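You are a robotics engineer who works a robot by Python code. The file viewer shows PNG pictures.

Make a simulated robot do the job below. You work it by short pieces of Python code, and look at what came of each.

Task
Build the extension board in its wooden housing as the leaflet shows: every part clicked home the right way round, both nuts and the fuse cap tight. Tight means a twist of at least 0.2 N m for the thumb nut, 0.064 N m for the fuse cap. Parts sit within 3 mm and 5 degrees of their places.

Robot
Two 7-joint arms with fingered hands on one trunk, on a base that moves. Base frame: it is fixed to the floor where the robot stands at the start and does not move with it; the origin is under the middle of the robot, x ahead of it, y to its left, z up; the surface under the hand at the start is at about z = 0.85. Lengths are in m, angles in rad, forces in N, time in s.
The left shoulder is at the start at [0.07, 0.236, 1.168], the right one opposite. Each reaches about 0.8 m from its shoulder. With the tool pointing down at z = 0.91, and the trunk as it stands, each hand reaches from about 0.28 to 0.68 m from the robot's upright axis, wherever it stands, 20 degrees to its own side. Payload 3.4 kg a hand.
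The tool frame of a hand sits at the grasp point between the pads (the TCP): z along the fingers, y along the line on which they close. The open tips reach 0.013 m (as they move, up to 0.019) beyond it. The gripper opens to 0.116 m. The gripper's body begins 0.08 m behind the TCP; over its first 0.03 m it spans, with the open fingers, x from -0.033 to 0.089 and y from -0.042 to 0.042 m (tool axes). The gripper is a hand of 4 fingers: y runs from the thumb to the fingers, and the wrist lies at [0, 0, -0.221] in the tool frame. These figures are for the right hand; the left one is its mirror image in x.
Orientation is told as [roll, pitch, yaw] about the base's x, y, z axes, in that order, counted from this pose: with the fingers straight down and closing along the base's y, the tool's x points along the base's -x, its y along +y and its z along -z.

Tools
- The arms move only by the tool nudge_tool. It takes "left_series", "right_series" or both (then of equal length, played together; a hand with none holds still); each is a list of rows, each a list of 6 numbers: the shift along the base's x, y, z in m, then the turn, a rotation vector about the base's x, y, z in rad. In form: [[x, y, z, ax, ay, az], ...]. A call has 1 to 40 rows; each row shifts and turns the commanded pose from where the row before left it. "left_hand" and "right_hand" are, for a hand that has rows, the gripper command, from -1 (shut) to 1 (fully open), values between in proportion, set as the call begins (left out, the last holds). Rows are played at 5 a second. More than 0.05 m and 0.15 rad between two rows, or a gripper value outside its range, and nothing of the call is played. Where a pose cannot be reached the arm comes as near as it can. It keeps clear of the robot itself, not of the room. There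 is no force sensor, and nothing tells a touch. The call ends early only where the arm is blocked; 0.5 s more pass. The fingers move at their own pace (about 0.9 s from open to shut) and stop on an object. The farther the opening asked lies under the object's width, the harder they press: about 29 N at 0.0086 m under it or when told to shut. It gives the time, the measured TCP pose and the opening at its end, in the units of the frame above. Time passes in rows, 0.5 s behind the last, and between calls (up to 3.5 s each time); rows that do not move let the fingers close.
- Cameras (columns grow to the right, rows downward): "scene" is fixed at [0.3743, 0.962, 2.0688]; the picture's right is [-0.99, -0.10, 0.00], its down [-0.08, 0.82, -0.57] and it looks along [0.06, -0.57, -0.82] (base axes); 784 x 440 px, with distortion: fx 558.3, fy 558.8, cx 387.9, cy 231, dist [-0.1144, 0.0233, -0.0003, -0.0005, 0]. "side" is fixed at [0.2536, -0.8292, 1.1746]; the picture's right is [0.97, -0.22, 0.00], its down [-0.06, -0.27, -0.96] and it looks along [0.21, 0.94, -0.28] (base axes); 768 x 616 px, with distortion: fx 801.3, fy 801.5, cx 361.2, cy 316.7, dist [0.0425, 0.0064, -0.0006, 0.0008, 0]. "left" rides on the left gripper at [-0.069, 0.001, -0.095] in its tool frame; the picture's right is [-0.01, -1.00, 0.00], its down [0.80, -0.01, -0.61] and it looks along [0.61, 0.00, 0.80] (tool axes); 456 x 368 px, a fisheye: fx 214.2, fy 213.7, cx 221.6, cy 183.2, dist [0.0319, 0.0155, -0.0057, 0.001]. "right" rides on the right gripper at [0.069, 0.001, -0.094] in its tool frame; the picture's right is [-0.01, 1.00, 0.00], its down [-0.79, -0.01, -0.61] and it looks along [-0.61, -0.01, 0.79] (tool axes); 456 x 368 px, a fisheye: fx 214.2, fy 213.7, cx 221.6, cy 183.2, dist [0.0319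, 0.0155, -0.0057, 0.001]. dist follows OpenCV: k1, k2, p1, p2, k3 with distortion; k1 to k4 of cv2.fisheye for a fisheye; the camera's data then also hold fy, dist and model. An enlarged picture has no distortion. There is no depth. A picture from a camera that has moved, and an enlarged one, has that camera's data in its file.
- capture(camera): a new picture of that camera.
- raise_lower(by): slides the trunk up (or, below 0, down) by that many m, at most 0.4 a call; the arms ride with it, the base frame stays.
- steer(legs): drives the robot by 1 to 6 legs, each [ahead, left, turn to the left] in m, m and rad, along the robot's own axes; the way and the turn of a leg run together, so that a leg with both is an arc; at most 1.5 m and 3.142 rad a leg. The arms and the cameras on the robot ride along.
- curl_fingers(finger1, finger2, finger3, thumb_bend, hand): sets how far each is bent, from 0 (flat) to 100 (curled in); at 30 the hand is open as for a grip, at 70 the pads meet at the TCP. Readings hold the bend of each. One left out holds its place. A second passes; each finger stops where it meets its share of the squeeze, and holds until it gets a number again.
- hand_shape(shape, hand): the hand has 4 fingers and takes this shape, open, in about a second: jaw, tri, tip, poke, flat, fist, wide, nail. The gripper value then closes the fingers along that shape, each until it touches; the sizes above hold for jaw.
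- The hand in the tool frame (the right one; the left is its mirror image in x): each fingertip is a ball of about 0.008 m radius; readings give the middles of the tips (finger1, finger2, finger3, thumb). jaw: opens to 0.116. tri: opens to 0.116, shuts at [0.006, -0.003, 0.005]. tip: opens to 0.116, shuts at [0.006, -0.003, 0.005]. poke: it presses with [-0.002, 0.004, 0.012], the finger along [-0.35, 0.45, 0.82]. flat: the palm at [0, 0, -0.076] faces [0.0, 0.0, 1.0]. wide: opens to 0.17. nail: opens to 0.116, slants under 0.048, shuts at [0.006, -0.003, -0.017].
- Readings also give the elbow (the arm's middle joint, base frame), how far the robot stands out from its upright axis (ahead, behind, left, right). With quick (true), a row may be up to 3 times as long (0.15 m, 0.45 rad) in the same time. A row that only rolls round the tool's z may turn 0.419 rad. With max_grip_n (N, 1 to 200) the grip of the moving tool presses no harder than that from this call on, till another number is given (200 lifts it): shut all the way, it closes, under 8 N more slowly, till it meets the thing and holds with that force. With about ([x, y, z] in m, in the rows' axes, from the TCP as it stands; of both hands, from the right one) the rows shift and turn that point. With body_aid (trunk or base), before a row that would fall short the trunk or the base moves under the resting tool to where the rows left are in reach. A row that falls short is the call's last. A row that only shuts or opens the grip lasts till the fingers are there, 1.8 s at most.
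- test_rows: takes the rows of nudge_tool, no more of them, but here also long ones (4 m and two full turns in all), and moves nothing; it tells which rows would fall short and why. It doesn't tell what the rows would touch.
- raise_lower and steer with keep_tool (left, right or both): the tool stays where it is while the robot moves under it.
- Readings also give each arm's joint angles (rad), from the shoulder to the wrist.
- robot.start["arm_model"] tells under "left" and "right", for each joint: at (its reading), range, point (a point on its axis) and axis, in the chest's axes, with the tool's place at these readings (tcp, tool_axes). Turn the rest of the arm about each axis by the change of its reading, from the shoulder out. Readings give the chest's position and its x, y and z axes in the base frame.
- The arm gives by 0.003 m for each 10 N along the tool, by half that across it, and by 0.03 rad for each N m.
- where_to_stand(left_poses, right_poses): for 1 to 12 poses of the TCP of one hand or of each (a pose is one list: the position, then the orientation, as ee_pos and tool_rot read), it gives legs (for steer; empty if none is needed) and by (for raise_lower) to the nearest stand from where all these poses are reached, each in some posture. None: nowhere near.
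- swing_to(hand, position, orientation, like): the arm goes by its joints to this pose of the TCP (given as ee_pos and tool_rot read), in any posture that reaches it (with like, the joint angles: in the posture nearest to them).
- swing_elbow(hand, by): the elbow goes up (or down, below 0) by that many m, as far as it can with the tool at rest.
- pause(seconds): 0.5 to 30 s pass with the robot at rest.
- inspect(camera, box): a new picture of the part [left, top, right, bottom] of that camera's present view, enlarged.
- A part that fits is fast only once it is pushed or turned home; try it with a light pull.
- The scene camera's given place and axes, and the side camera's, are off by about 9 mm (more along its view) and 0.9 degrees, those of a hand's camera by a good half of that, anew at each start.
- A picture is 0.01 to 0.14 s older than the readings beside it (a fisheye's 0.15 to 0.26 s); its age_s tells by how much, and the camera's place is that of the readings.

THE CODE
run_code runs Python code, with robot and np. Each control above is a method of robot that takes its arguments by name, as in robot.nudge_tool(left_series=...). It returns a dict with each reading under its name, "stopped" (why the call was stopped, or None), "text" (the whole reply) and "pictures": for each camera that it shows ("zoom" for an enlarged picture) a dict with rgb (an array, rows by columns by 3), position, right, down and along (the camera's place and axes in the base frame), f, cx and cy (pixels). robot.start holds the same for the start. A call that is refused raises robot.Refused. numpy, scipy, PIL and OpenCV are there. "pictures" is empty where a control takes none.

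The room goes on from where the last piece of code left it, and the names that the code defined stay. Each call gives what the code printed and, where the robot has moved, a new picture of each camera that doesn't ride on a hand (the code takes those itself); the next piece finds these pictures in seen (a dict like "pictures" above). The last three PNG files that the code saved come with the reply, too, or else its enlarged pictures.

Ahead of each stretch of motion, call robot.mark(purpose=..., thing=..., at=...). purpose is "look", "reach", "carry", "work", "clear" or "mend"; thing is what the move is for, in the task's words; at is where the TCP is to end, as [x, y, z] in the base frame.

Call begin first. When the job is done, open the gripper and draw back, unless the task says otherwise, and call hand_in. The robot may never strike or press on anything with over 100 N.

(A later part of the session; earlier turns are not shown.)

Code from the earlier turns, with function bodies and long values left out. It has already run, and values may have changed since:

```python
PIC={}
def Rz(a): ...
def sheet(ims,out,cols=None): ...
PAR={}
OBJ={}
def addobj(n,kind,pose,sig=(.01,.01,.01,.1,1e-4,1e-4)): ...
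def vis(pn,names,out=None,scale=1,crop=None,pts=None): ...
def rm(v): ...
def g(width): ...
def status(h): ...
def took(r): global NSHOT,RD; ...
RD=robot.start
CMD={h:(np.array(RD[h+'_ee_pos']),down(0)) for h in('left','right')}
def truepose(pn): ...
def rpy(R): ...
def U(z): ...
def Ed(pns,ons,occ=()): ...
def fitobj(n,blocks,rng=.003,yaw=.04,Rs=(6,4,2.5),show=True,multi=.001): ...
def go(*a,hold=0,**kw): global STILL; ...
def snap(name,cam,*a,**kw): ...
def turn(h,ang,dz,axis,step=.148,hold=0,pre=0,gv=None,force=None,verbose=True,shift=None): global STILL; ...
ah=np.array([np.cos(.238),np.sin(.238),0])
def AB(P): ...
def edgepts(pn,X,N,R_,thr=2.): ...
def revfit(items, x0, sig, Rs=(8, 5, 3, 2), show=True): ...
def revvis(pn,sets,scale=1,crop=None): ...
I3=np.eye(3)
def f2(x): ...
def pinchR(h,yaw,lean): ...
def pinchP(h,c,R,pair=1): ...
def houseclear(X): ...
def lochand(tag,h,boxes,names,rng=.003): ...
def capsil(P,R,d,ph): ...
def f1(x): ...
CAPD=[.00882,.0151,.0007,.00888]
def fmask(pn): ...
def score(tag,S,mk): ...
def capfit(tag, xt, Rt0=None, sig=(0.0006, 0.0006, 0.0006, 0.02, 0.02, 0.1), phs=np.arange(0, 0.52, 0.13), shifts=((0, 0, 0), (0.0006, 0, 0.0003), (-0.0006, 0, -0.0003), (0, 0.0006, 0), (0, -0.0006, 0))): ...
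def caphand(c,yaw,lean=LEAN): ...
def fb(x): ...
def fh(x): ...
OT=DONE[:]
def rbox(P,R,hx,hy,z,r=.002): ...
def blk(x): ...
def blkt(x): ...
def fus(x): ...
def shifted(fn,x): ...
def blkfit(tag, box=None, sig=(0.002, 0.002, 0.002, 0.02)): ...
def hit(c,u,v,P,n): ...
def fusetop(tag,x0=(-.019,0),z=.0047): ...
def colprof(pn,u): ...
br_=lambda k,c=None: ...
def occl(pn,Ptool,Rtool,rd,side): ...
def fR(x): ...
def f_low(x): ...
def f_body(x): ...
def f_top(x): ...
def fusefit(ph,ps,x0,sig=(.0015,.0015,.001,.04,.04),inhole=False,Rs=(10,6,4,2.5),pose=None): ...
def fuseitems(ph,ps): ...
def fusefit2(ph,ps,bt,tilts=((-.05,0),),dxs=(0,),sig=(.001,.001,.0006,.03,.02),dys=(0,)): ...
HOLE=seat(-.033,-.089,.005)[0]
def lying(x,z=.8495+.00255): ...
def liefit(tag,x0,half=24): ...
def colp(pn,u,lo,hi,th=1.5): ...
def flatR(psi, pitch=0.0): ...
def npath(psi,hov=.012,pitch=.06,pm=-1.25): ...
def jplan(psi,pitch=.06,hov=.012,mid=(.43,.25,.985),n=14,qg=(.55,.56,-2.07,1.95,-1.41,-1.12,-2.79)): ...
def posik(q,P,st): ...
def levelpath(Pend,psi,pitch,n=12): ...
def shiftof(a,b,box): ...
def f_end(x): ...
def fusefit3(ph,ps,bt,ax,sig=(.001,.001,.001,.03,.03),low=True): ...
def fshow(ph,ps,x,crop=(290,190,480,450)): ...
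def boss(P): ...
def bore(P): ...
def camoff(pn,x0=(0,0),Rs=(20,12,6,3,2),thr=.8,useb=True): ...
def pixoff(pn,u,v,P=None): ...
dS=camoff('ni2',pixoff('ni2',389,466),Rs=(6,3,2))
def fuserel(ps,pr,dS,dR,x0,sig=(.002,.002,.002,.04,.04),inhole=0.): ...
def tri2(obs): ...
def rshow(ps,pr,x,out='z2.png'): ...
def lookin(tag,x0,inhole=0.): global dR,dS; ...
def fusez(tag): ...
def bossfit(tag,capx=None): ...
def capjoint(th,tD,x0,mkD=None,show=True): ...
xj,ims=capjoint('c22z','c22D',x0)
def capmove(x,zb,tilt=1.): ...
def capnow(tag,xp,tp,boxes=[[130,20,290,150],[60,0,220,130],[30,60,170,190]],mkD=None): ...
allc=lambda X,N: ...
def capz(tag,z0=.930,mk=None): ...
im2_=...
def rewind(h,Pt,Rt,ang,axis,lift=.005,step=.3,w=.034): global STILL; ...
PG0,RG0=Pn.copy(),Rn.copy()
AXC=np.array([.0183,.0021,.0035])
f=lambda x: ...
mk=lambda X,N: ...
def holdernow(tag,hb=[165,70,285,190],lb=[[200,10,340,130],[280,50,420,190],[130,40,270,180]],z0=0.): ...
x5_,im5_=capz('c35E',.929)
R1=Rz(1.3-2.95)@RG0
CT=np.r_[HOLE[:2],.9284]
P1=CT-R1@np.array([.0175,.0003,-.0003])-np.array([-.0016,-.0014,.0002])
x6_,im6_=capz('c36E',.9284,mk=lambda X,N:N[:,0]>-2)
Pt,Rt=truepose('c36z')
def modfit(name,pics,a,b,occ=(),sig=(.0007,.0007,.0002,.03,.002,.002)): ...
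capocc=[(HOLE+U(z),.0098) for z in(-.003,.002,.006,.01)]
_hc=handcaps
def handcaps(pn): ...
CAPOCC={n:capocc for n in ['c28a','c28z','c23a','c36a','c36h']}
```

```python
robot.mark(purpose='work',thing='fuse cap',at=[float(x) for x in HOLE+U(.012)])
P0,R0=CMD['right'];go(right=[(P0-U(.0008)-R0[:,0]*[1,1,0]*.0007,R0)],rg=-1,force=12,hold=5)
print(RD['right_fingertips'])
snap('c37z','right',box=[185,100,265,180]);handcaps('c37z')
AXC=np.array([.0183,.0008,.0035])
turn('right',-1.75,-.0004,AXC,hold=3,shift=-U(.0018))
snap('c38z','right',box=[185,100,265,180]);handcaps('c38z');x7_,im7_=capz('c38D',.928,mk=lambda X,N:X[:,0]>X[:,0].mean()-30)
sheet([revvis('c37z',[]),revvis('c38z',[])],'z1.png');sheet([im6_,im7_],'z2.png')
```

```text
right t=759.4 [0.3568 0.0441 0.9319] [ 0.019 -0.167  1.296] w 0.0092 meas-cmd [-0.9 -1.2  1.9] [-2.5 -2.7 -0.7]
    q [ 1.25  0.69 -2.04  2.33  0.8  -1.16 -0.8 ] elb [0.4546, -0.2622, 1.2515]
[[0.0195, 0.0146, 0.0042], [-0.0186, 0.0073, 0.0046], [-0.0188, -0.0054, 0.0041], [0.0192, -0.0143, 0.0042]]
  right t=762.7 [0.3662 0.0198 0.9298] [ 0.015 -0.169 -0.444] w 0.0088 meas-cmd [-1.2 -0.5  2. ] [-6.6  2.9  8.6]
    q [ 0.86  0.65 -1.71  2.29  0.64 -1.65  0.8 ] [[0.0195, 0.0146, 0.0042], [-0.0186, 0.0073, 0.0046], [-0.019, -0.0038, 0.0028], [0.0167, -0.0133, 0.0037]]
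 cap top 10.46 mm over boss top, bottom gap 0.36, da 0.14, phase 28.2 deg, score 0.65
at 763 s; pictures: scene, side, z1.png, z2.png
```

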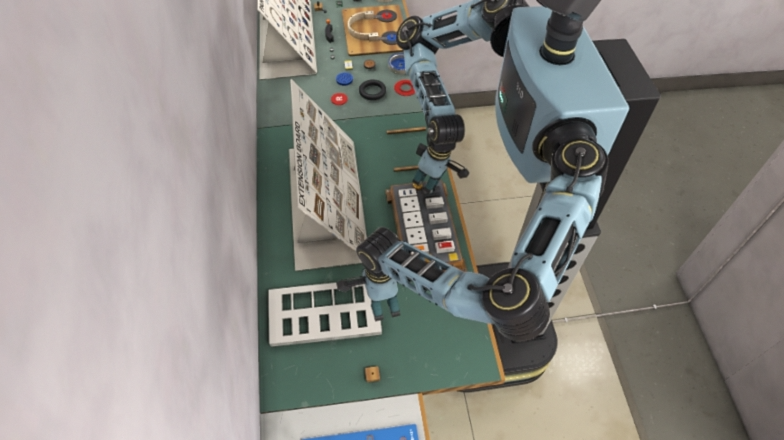

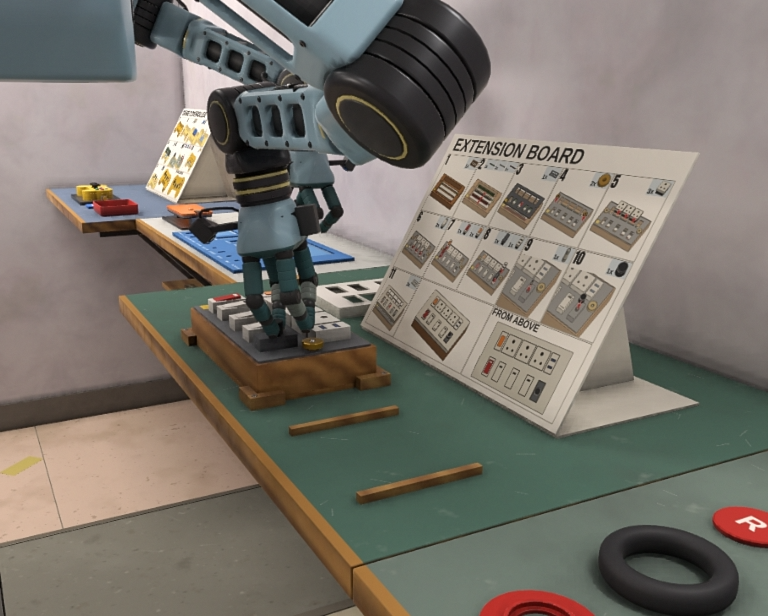

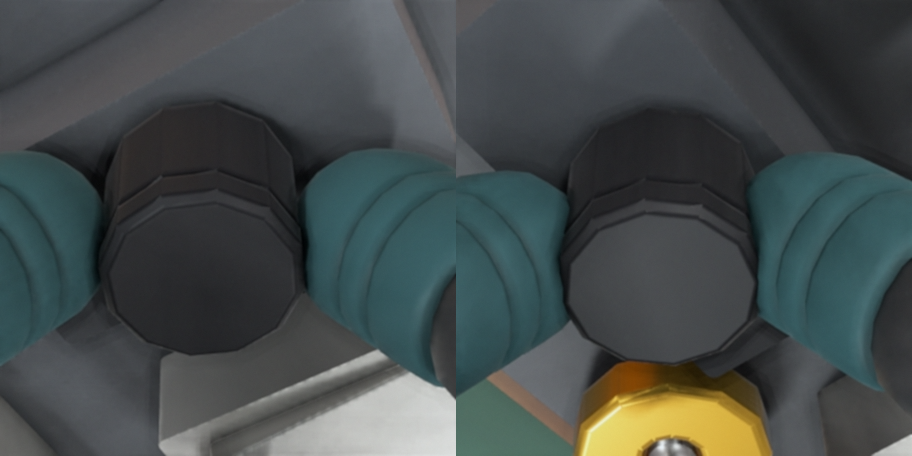

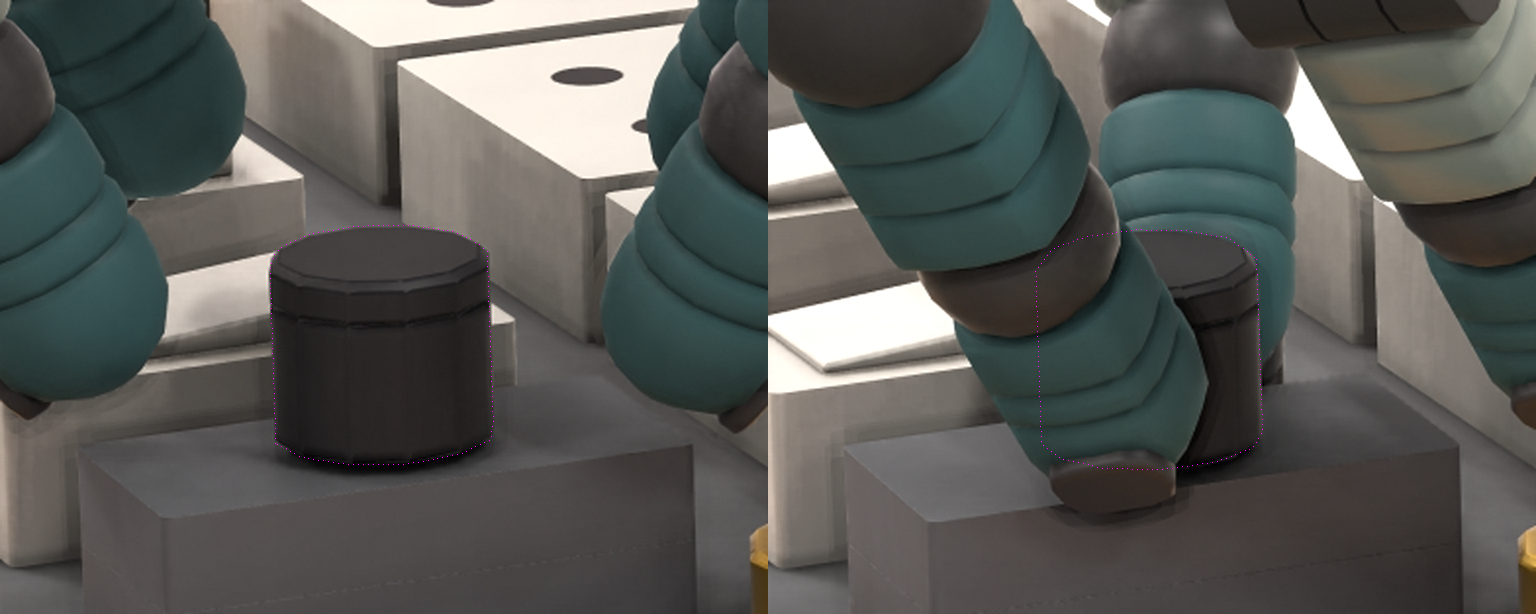

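```python
def capphase(tag):
    Pt,Rt=truepose(tag);fm=fmask(tag);msk=lambda X,N:fm(X,N)&(np.abs(N[:,0])<.85);c=[]
    f=lambda x:capsil(np.r_[x[:2],.928],I3,CAPD,x[2])
    for ph in np.arange(0,.52,.065):
        x=revfit([(tag,f,msk,1.)],np.r_[HOLE[:2],ph],(.001,.001,.1),Rs=(14,8,4,2),show=False);c.append((score(tag,f(x),msk),x))
    sc,x=max(c,key=lambda t:t[0]);yw=rpy(Rt)[2]
    print(' ',tag,'world phase %.1f  hand yaw %.1f  in-hand phase %.1f  score %.2f'%(np.degrees(x[2])%30,np.degrees(yw),np.degrees(x[2]-yw)%30,sc));return revvis(tag,[f(x)])
ims=[capphase(t_) for t_ in('c37z','c38z')]
turn('right',-.30,0,AXC,hold=3)
snap('c39z','right',box=[185,100,265,180]);handcaps('c39z');ims.append(capphase('c39z'));x8_,im8_=capz('c39D',.928,mk=lambda X,N:X[:,0]>X[:,0].mean()-30)
sheet(ims,'z1.png');sheet([im7_,im8_],'z2.png')
```

```text
c37z world phase 6.1  hand yaw 74.2  in-hand phase 21.9  score 0.69
  c38z world phase 5.4  hand yaw -25.6  in-hand phase 0.9  score 0.64
  right t=764.2 [0.3649 0.0127 0.93  ] [ 0.022 -0.171 -0.749] w 0.0088 meas-cmd [ 0.7 -3.4  2.2] [-1.8 -1.5  4.8]
    q [ 0.8   0.65 -1.65  2.28  0.64 -1.71  1.06] [[0.0191, 0.0125, 0.0022], [-0.0186, 0.0073, 0.0046], [-0.019, -0.0038, 0.0028], [0.0162, -0.0139, 0.0037]]
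  c39z world phase 10.7  hand yaw -43.0  in-hand phase 23.7  score 0.76
 cap top 11.09 mm over boss top, bottom gap 0.99, da -0.92, phase 22.7 deg, score 0.59
at 764 s; pictures: scene, side, z1.png, z2.png
```

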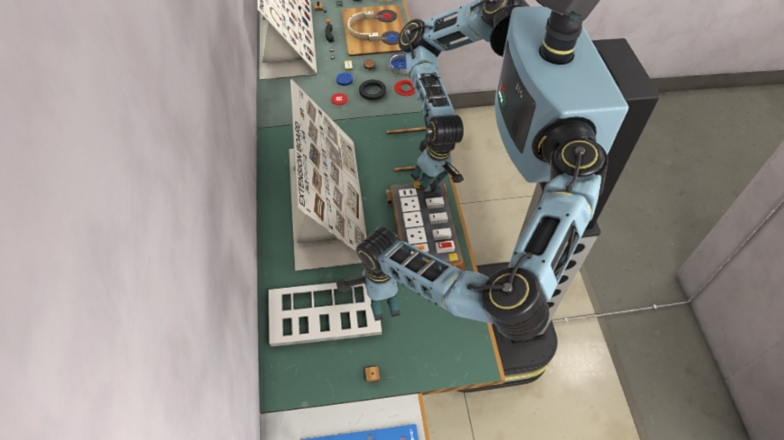

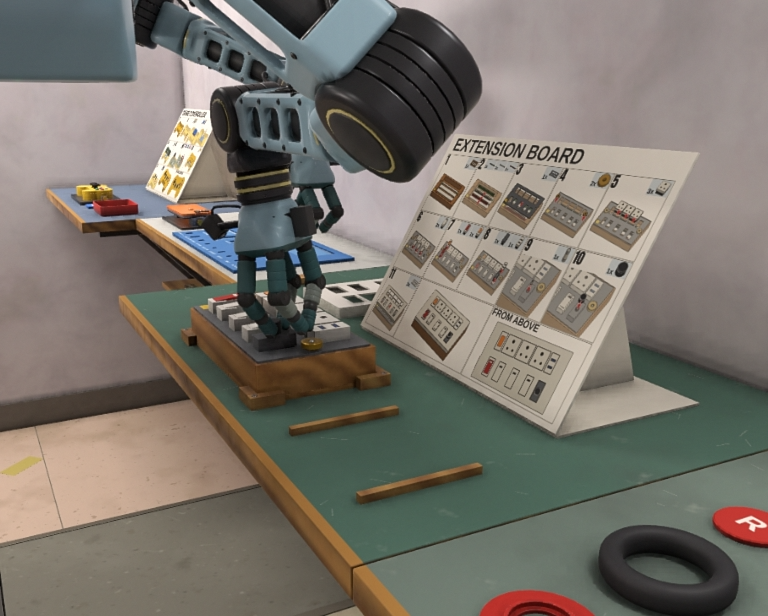

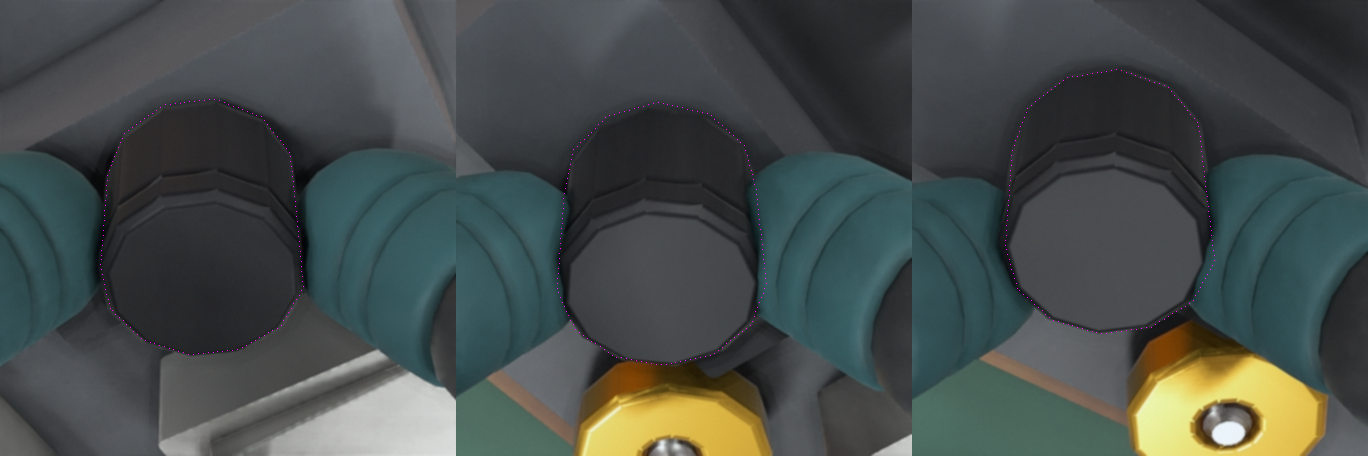

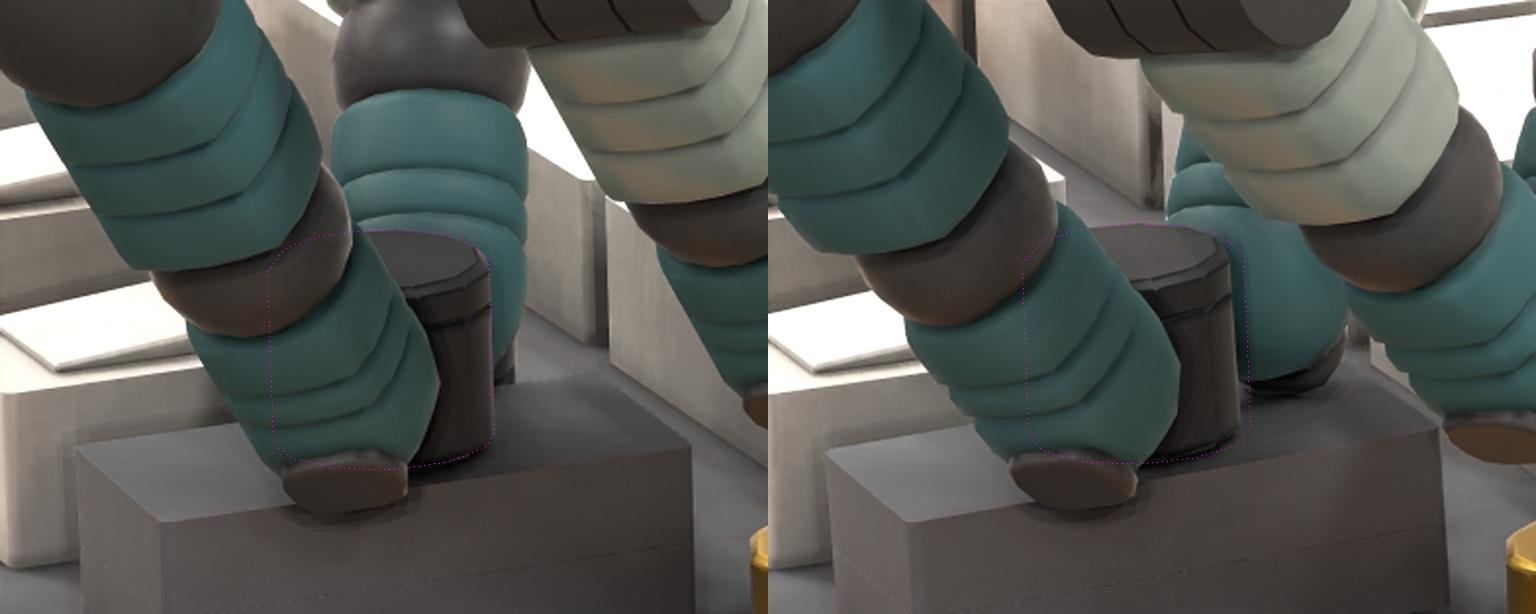

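```python
P0,R0=CMD['right']
robot.mark(purpose='mend',thing='fuse holder',at=[float(x) for x in P0+U(.005)])
go(right=[(P0+U(.0048),R0)],rg=g(.034),pre=1,v=.003,hold=3)
holdernow('c40');x9_,im9_=capz('c40E',.9284,mk=lambda X,N:X[:,0]>X[:,0].mean()-60)
Pt,Rt=truepose('c40z');print('cap top in tool',np.round(Rt.T@(np.r_[HOLE[:2],.928]-Pt)*1000,2),RD['right_fingertips'])
sheet([capphase('c40z')],'z1.png');sheet([im7_,im9_],'z3.png')
```

```text
right t=766.4 [0.3617 0.0159 0.934 ] [ 0.015 -0.164 -0.749] w 0.0336 meas-cmd [-2.5 -0.2  1.4] [-2.1  8.4  3.6]
    q [ 0.8   0.64 -1.64  2.28  0.66 -1.72  1.06] elb [0.4081, -0.2576, 1.1732]
 fit [1.14 0.74 0.32 0.31 0.38 0.25 0.53 0.22 0.2  0.21]
 true right [0.3631 0.0141 0.9328] [ 0.0165 -0.1651 -0.7493] true-cmd [-1.1  -2.04  0.15] [-1.8  6.6  3.5]
c40D/holder_s n97 0.33; c40h/holder_s n114 0.44
  holder_s foot vs window mm [ -0.16  -0.01 -18.9 ] rot [ 7.8  0.7 -2.3]  head above seat 1.00
 cap gap mm 0.38 score 0.28
 cap top 11.46 mm over boss top, bottom gap 1.36, da -0.22, phase 21.9 deg, score 0.33
cap top in tool [18.04  0.84  1.86] [[0.0191, 0.0252, 0.0056], [-0.019, 0.0258, 0.0054], [-0.0183, -0.0257, 0.0051], [0.0187, -0.0254, 0.0051]]
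  c40z world phase 13.7  hand yaw -42.9  in-hand phase 26.7  score 0.66
at 766 s; pictures: scene, side, z2.png, z1.png, z3.png
```

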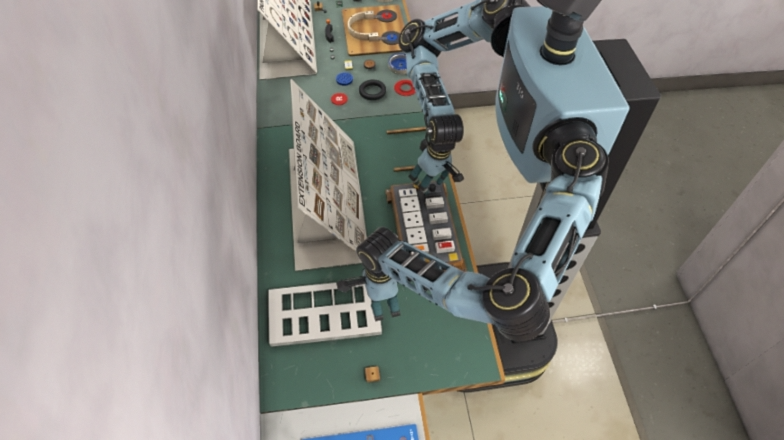

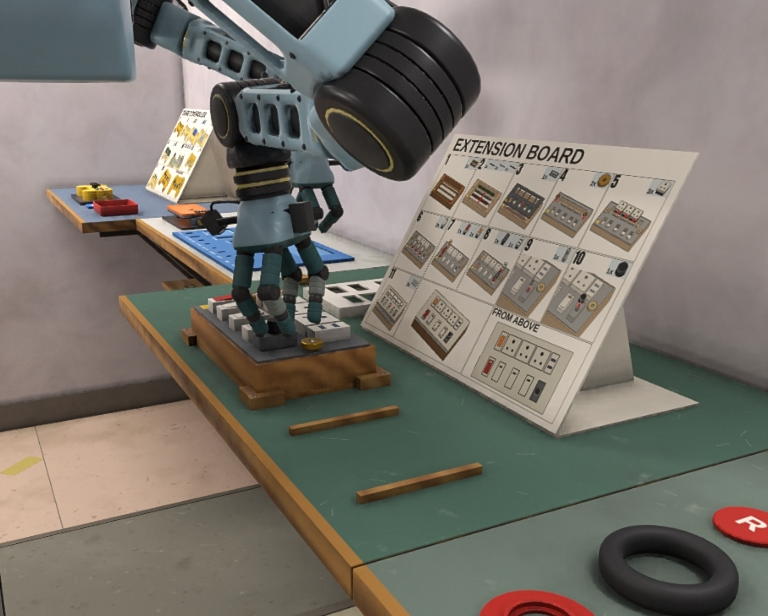

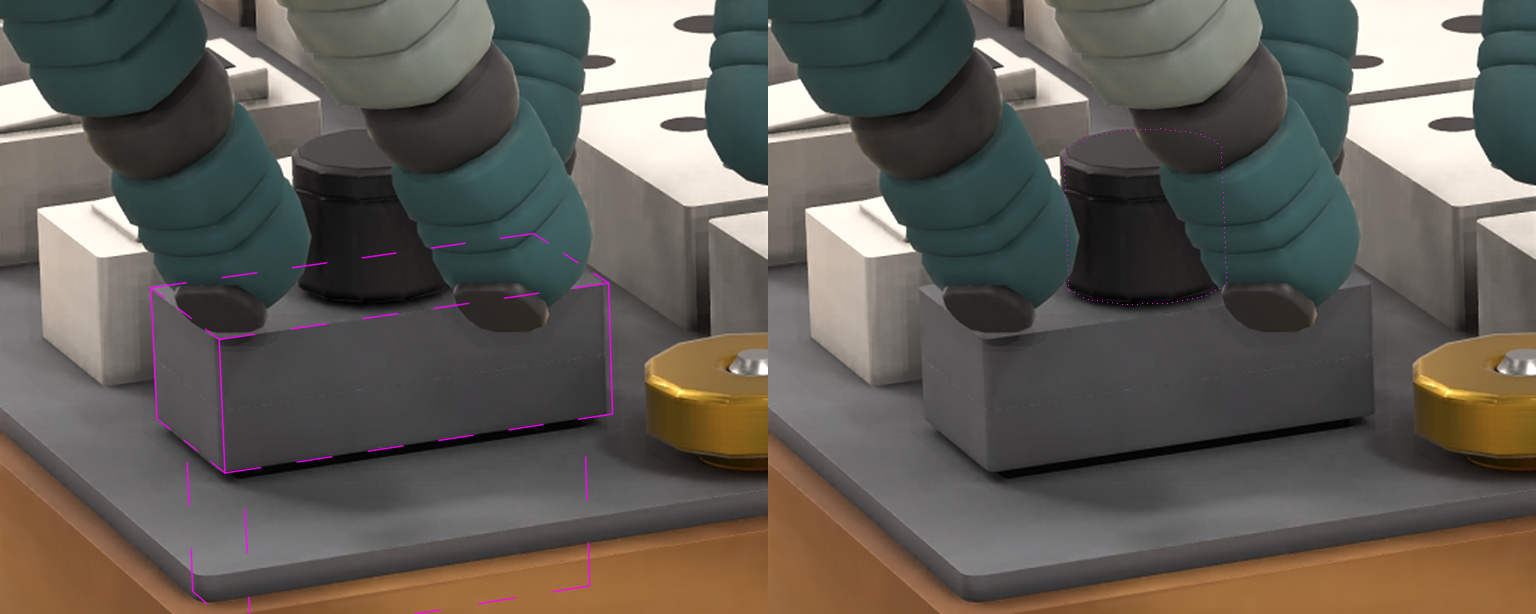

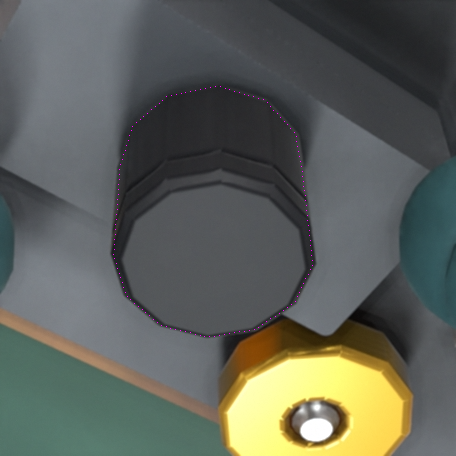

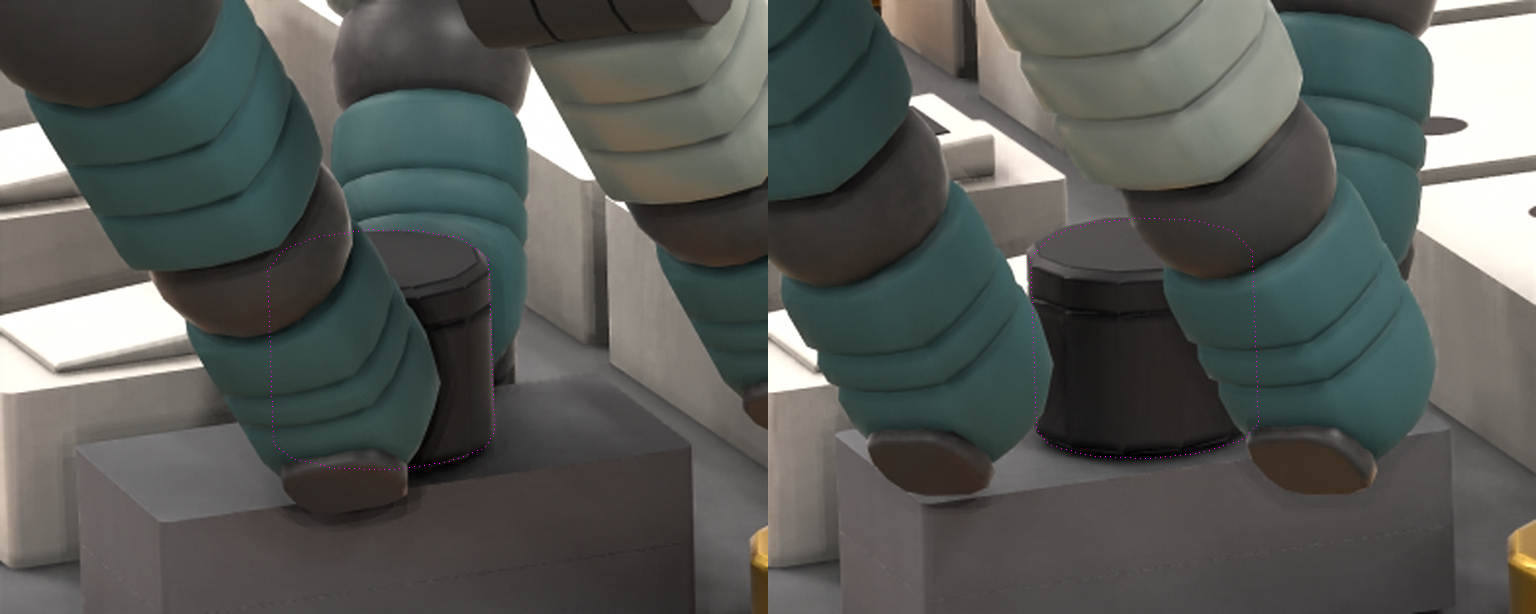

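```python
P0,R0=CMD['right']
robot.mark(purpose='mend',thing='fuse holder',at=[float(x) for x in P0-U(.001)])
go(right=[(P0+U(.0005)+R0[:,0]*[1,1,0]*.0002,R0)],rg=-1,force=20,hold=7)
print(RD['right_fingertips']);snap('c41z','right',box=[185,100,265,180]);handcaps('c41z')
PH,RH=CMD['right']
go(right=[(PH-U(.0065),RH)],v=.003,hold=2)
holdernow('c42');sheet([revvis('c41z',[]),revvis('c42z',[])],'z1.png');print(RD['right_fingertips'])
```

```text
right t=768.8 [0.3628 0.0146 0.9335] [ 0.015 -0.166 -0.749] w 0.0075 meas-cmd [-1.3 -1.7  0.4] [-3.4  6.9  3.6]
    q [ 0.8   0.64 -1.64  2.28  0.66 -1.72  1.06] elb [0.4076, -0.2614, 1.1709]
[[0.0186, 0.0147, 0.0039], [-0.0182, 0.0067, 0.0034], [-0.0187, -0.0037, 0.0041], [0.0182, -0.0122, 0.0036]]
  right t=770.1 [0.363  0.0142 0.9295] [ 0.015 -0.164 -0.749] w 0.0076 meas-cmd [-1.1 -2.1  2.9] [-2.1  8.4  3.6]
    q [ 0.8   0.65 -1.64  2.27  0.65 -1.7   1.06] elb [0.407, -0.2627, 1.1687]
 fit [1.08 1.02 0.4  0.16 0.33 0.3  0.44 0.28 0.24 0.29]
 true right [0.3628 0.0138 0.9287] [ 0.0154 -0.1631 -0.7485] true-cmd [-1.32 -2.48  2.09] [-1.1  8.8  4.1]
c42D/holder_s n123 0.28; c42h/holder_s n101 0.55
  holder_s foot vs window mm [  0.3    0.07 -20.23] rot [3.4 0.  2.7]  head above seat -0.33
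 cap gap mm 1.21 score 0.37
[[0.0186, 0.0147, 0.0039], [-0.0182, 0.0067, 0.0034], [-0.0187, -0.0037, 0.0041], [0.0182, -0.0122, 0.0036]]
at 770 s; pictures: scene, side, z2.png, z1.png
```

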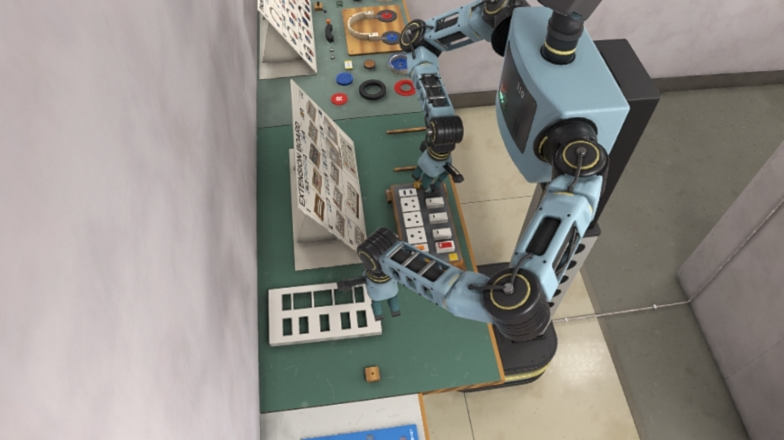

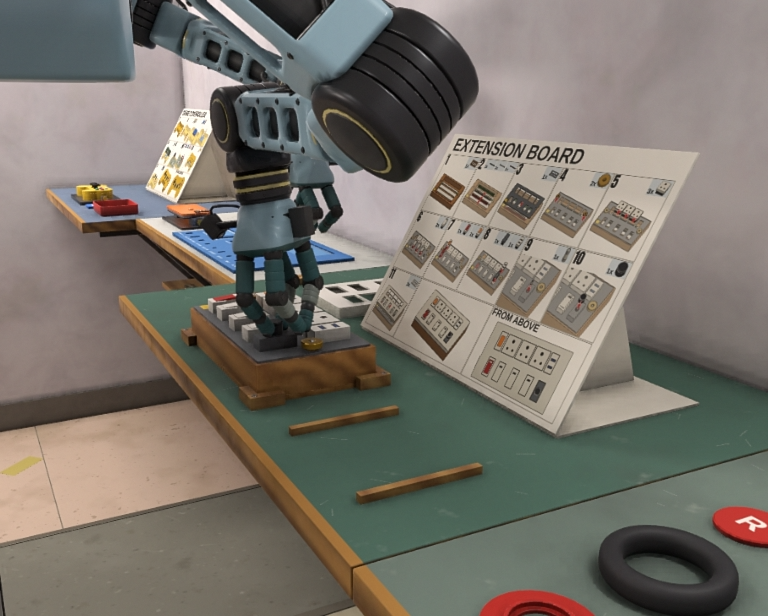

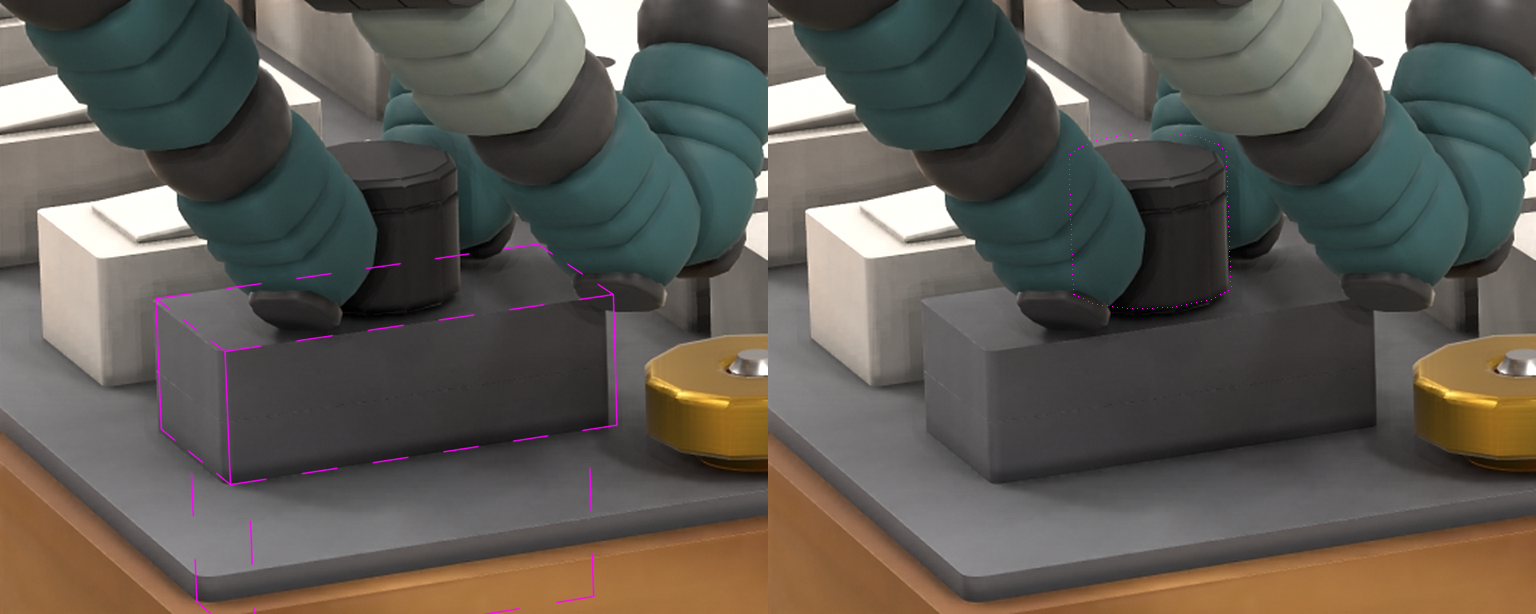

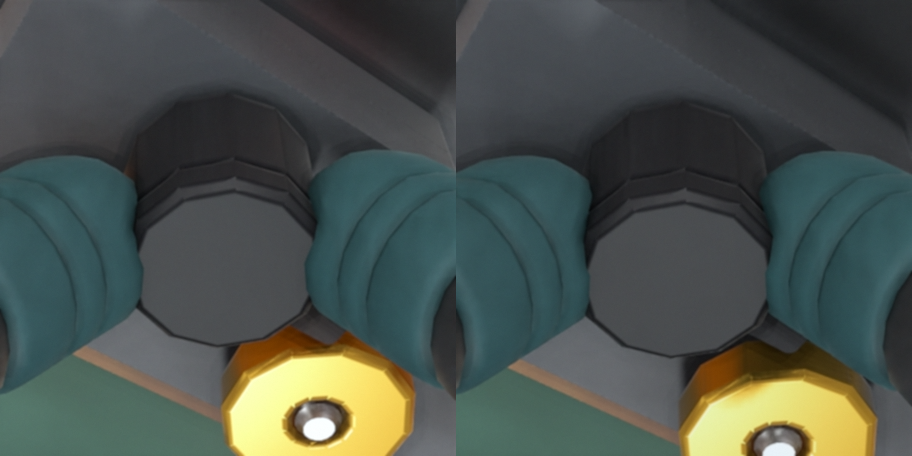

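```python
P0,R0=CMD['right']
robot.mark(purpose='work',thing='fuse holder',at=[float(x) for x in P0+U(.0053)])
go(right=[(P0+U(.0053),R0)],rg=-1,force=4,pre=2,v=.002,hold=3)
dS=dS-ah*.0007
holdernow('c43');sheet([revvis('c42z',[]),revvis('c43z',[])],'z1.png');print(RD['right_fingertips'])
Pt,Rt=truepose('c43z');print('cap top in tool',np.round(Rt.T@(np.r_[HOLE[:2],.928]-Pt)*1000,2))
```

```text
right t=772.2 [0.362  0.0154 0.9335] [ 0.015 -0.166 -0.749] w 0.0076 meas-cmd [-2.1 -0.9  1.6] [-3.4  6.9  3.6]
    q [ 0.8   0.64 -1.64  2.28  0.66 -1.72  1.06] elb [0.4087, -0.2566, 1.169]
 fit [1.02 0.86 0.38 0.3  0.35 0.22 0.5  0.18 0.24 0.35]
 true right [0.3626 0.0145 0.9317] [ 0.0179 -0.1648 -0.7496] true-cmd [-1.45 -1.73 -0.22] [-0.6  5.8  3.4]
c43D/holder_s n89 0.36; c43h/holder_s n84 0.42
  holder_s foot vs window mm [  0.35  -0.41 -19.8 ] rot [15.5  1.5 -8.9]  head above seat 0.10
 cap gap mm 1.52 score 0.49
[[0.0194, 0.0162, 0.0036], [-0.0188, 0.0077, 0.0052], [-0.0186, -0.0046, 0.0043], [0.0172, -0.0149, 0.006]]
cap top in tool [17.2   0.86  0.92]
at 772 s; pictures: scene, side, z2.png, z1.png
```

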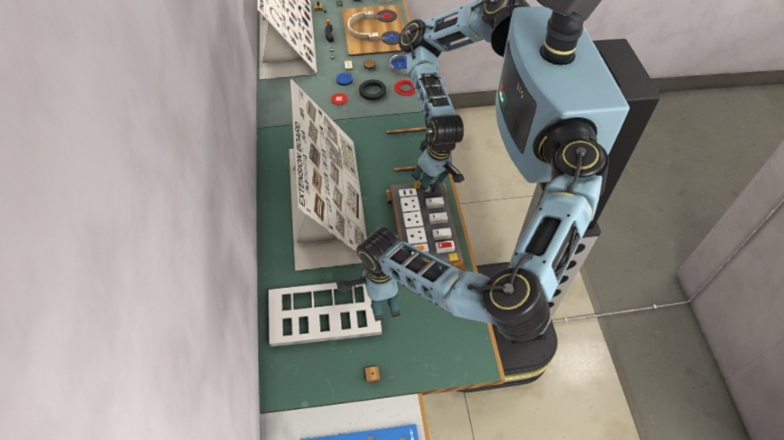

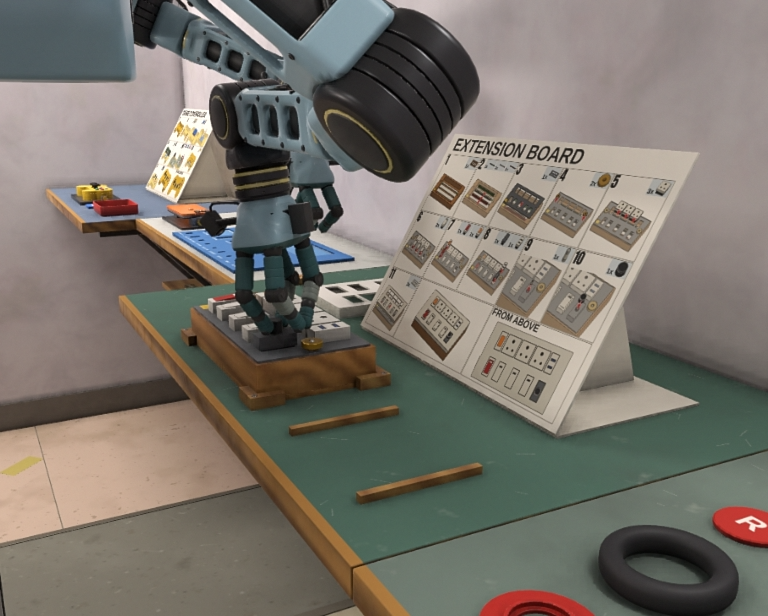

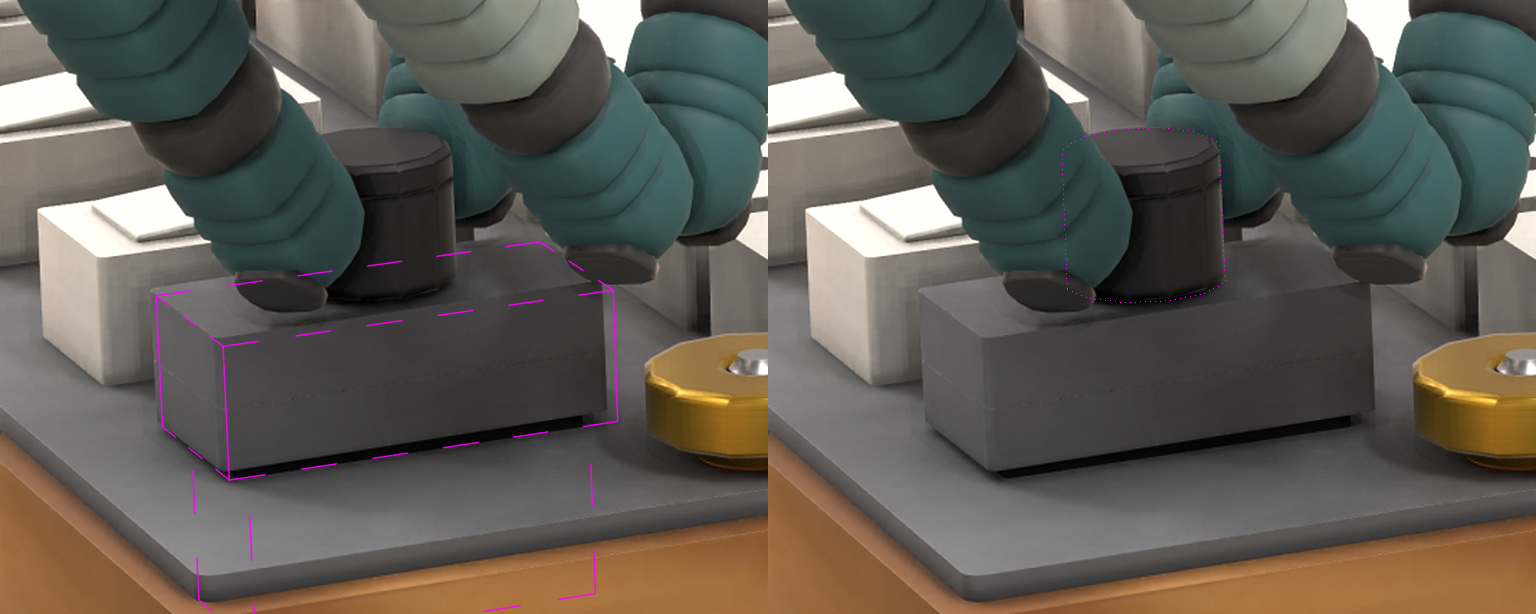

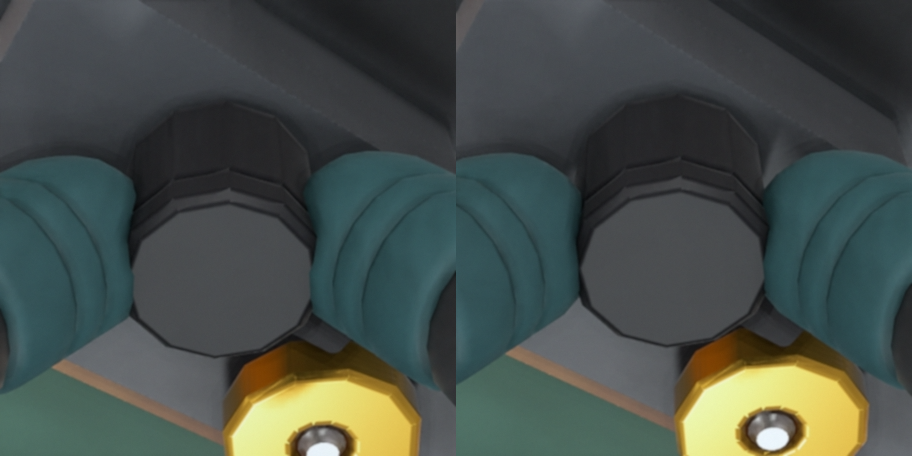

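```python
def capphase(tag):
    Pt,Rt=truepose(tag);fm=fmask(tag);msk=lambda X,N:fm(X,N)&(np.abs(N[:,0])<.85);c=[]
    f=lambda x:capsil(x[:3],rm(np.r_[x[4:6],0]),CAPD,x[3])
    for ph in np.arange(0,.52,.065):
        for dx in(-.0008,.0008):
            x=revfit([(tag,f,msk,1.)],np.r_[np.r_[HOLE[:2],.9288]+Rt[:,0]*dx,ph,0,0],(.001,.001,.0006,.1,.02,.02),Rs=(14,8,4,2),show=False);c.append((score(tag,f(x),msk),x))
    sc,x=max(c,key=lambda t:t[0]);yw=rpy(Rt)[2]
    print(' ',tag,'world phase %.1f  hand yaw %.1f  in-hand phase %.1f  score %.2f'%(np.degrees(x[3])%30,np.degrees(yw),np.degrees(x[3]-yw)%30,sc),'in tool',np.round(Rt.T@(x[:3]-Pt)*1000,1));return revvis(tag,[f(x)])
robot.mark(purpose='work',thing='fuse cap',at=[float(x) for x in HOLE+U(.014)])
turn('right',-.30,0,AXC,hold=3,pre=6,gv=-1,force=20)
snap('c44z','right',box=[185,100,265,180]);handcaps('c44z');snap('c44D','side',HOLE-U(.002),28)
sheet([capphase(t_) for t_ in('c38z','c43z','c44z')],'z1.png');sheet([revvis('c44D',[])],'z2.png')
```

```text
right t=774.9 [0.3575 0.0118 0.9326] [ 0.014 -0.171 -1.046] w 0.0067 meas-cmd [-2.3 -1.4  0.7] [-6.1  6.   6.4]
    q [ 0.72  0.62 -1.56  2.26  0.67 -1.78  1.31] [[0.0187, 0.0139, 0.0049], [-0.0185, 0.0069, 0.0042], [-0.0185, -0.0033, 0.0054], [0.0172, -0.0111, 0.0035]]
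  c38z world phase 15.4  hand yaw -25.6  in-hand phase 11.0  score 0.64 in tool [17.6 -0.3 -2.8]
  c43z world phase 14.9  hand yaw -43.0  in-hand phase 27.9  score 0.79 in tool [16.7  0.7  1.6]
  c44z world phase 12.7  hand yaw -60.0  in-hand phase 12.7  score 0.84 in tool [16.8  1.3 -1.5]
at 775 s; pictures: scene, side, z1.png, z2.png
```

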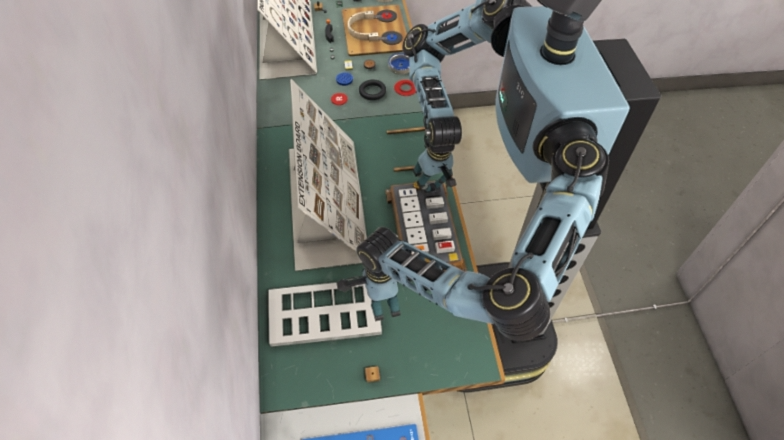

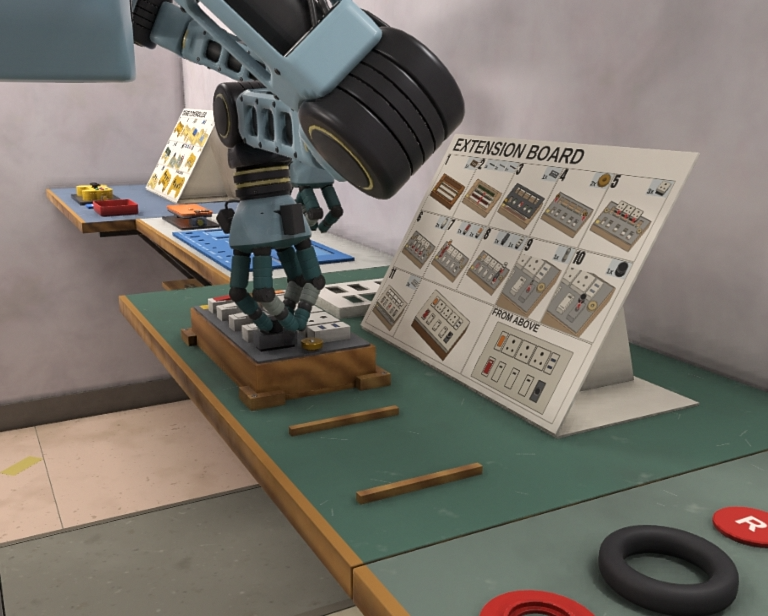

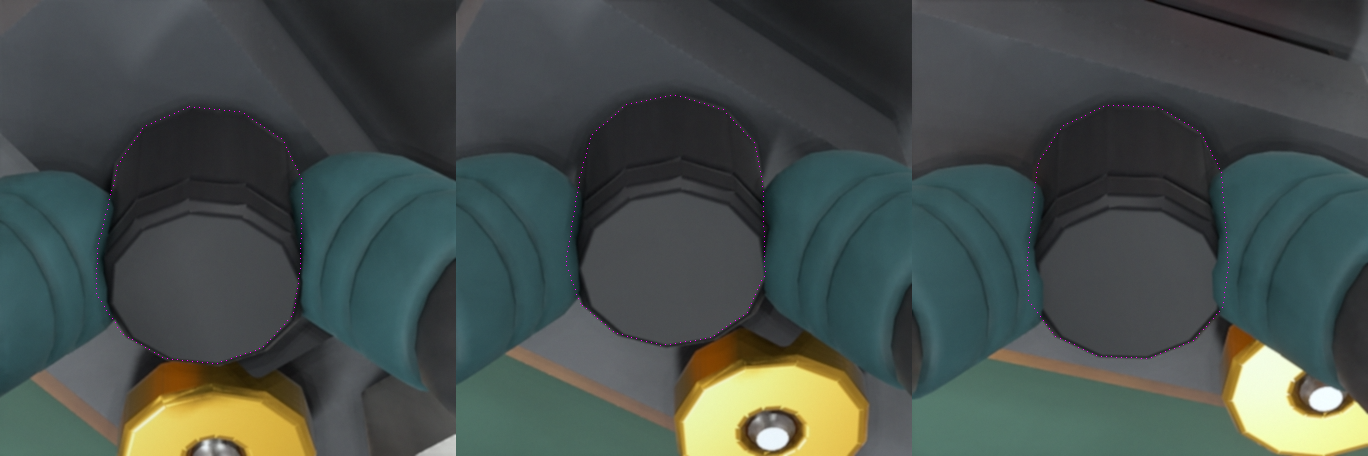

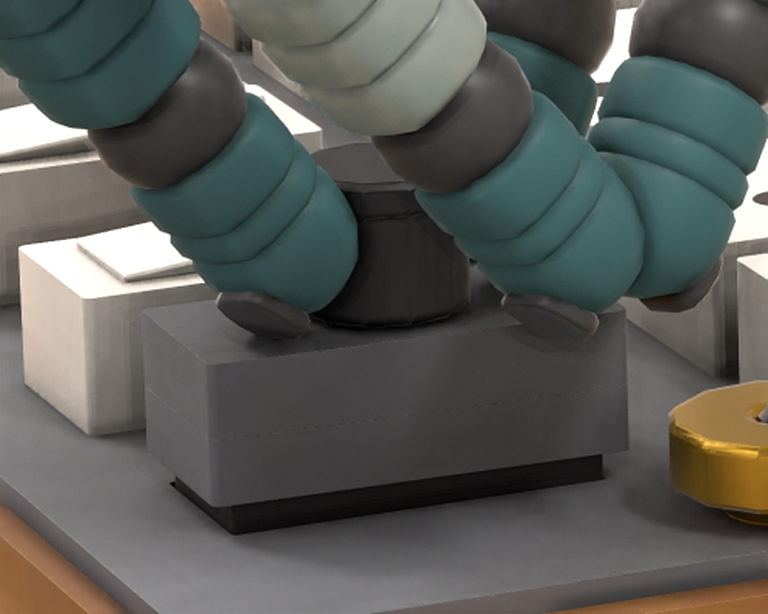

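```python
P0,R0=CMD['right'];ab=R0@AXC
rows=[[0,0,0,0,0,-.33],[0,0,0,0,0,-.37],[0.]*6,[0.]*6,[0.]*6]
r=robot.nudge_tool(right_series=rows,about=[float(x) for x in ab],quick=True);took(r);STILL=True
CMD['right']=(P0+ab-Rz(-.7)@ab,Rz(-.7)@R0);status('right');print(r['right_fingertips'],r['stopped'])
snap('c45z','right',box=[185,100,265,180]);handcaps('c45z');snap('c45D','side',HOLE-U(.002),28)
sheet([capphase(t_) for t_ in('c44z','c45z')],'z1.png');sheet([revvis('c45D',[])],'z2.png')
```

```text
right t=776.6 [0.3456 0.0074 0.9335] [ 0.013 -0.172 -1.757] w 0.0053 meas-cmd [-2.3 -4.4  1.6] [-1.6  9.6 -4.8]
[[0.0186, 0.0105, 0.003], [-0.0185, 0.0069, 0.0042], [-0.0185, -0.0033, 0.0054], [0.0173, -0.0089, 0.0024]] None
  c44z world phase 12.7  hand yaw -60.0  in-hand phase 12.7  score 0.84 in tool [16.8  1.3 -1.5]
  c45z world phase 4.2  hand yaw -100.9  in-hand phase 15.1  score 0.58 in tool [21.6  0.8 -1.9]
at 777 s; pictures: scene, side, z1.png, z2.png
```

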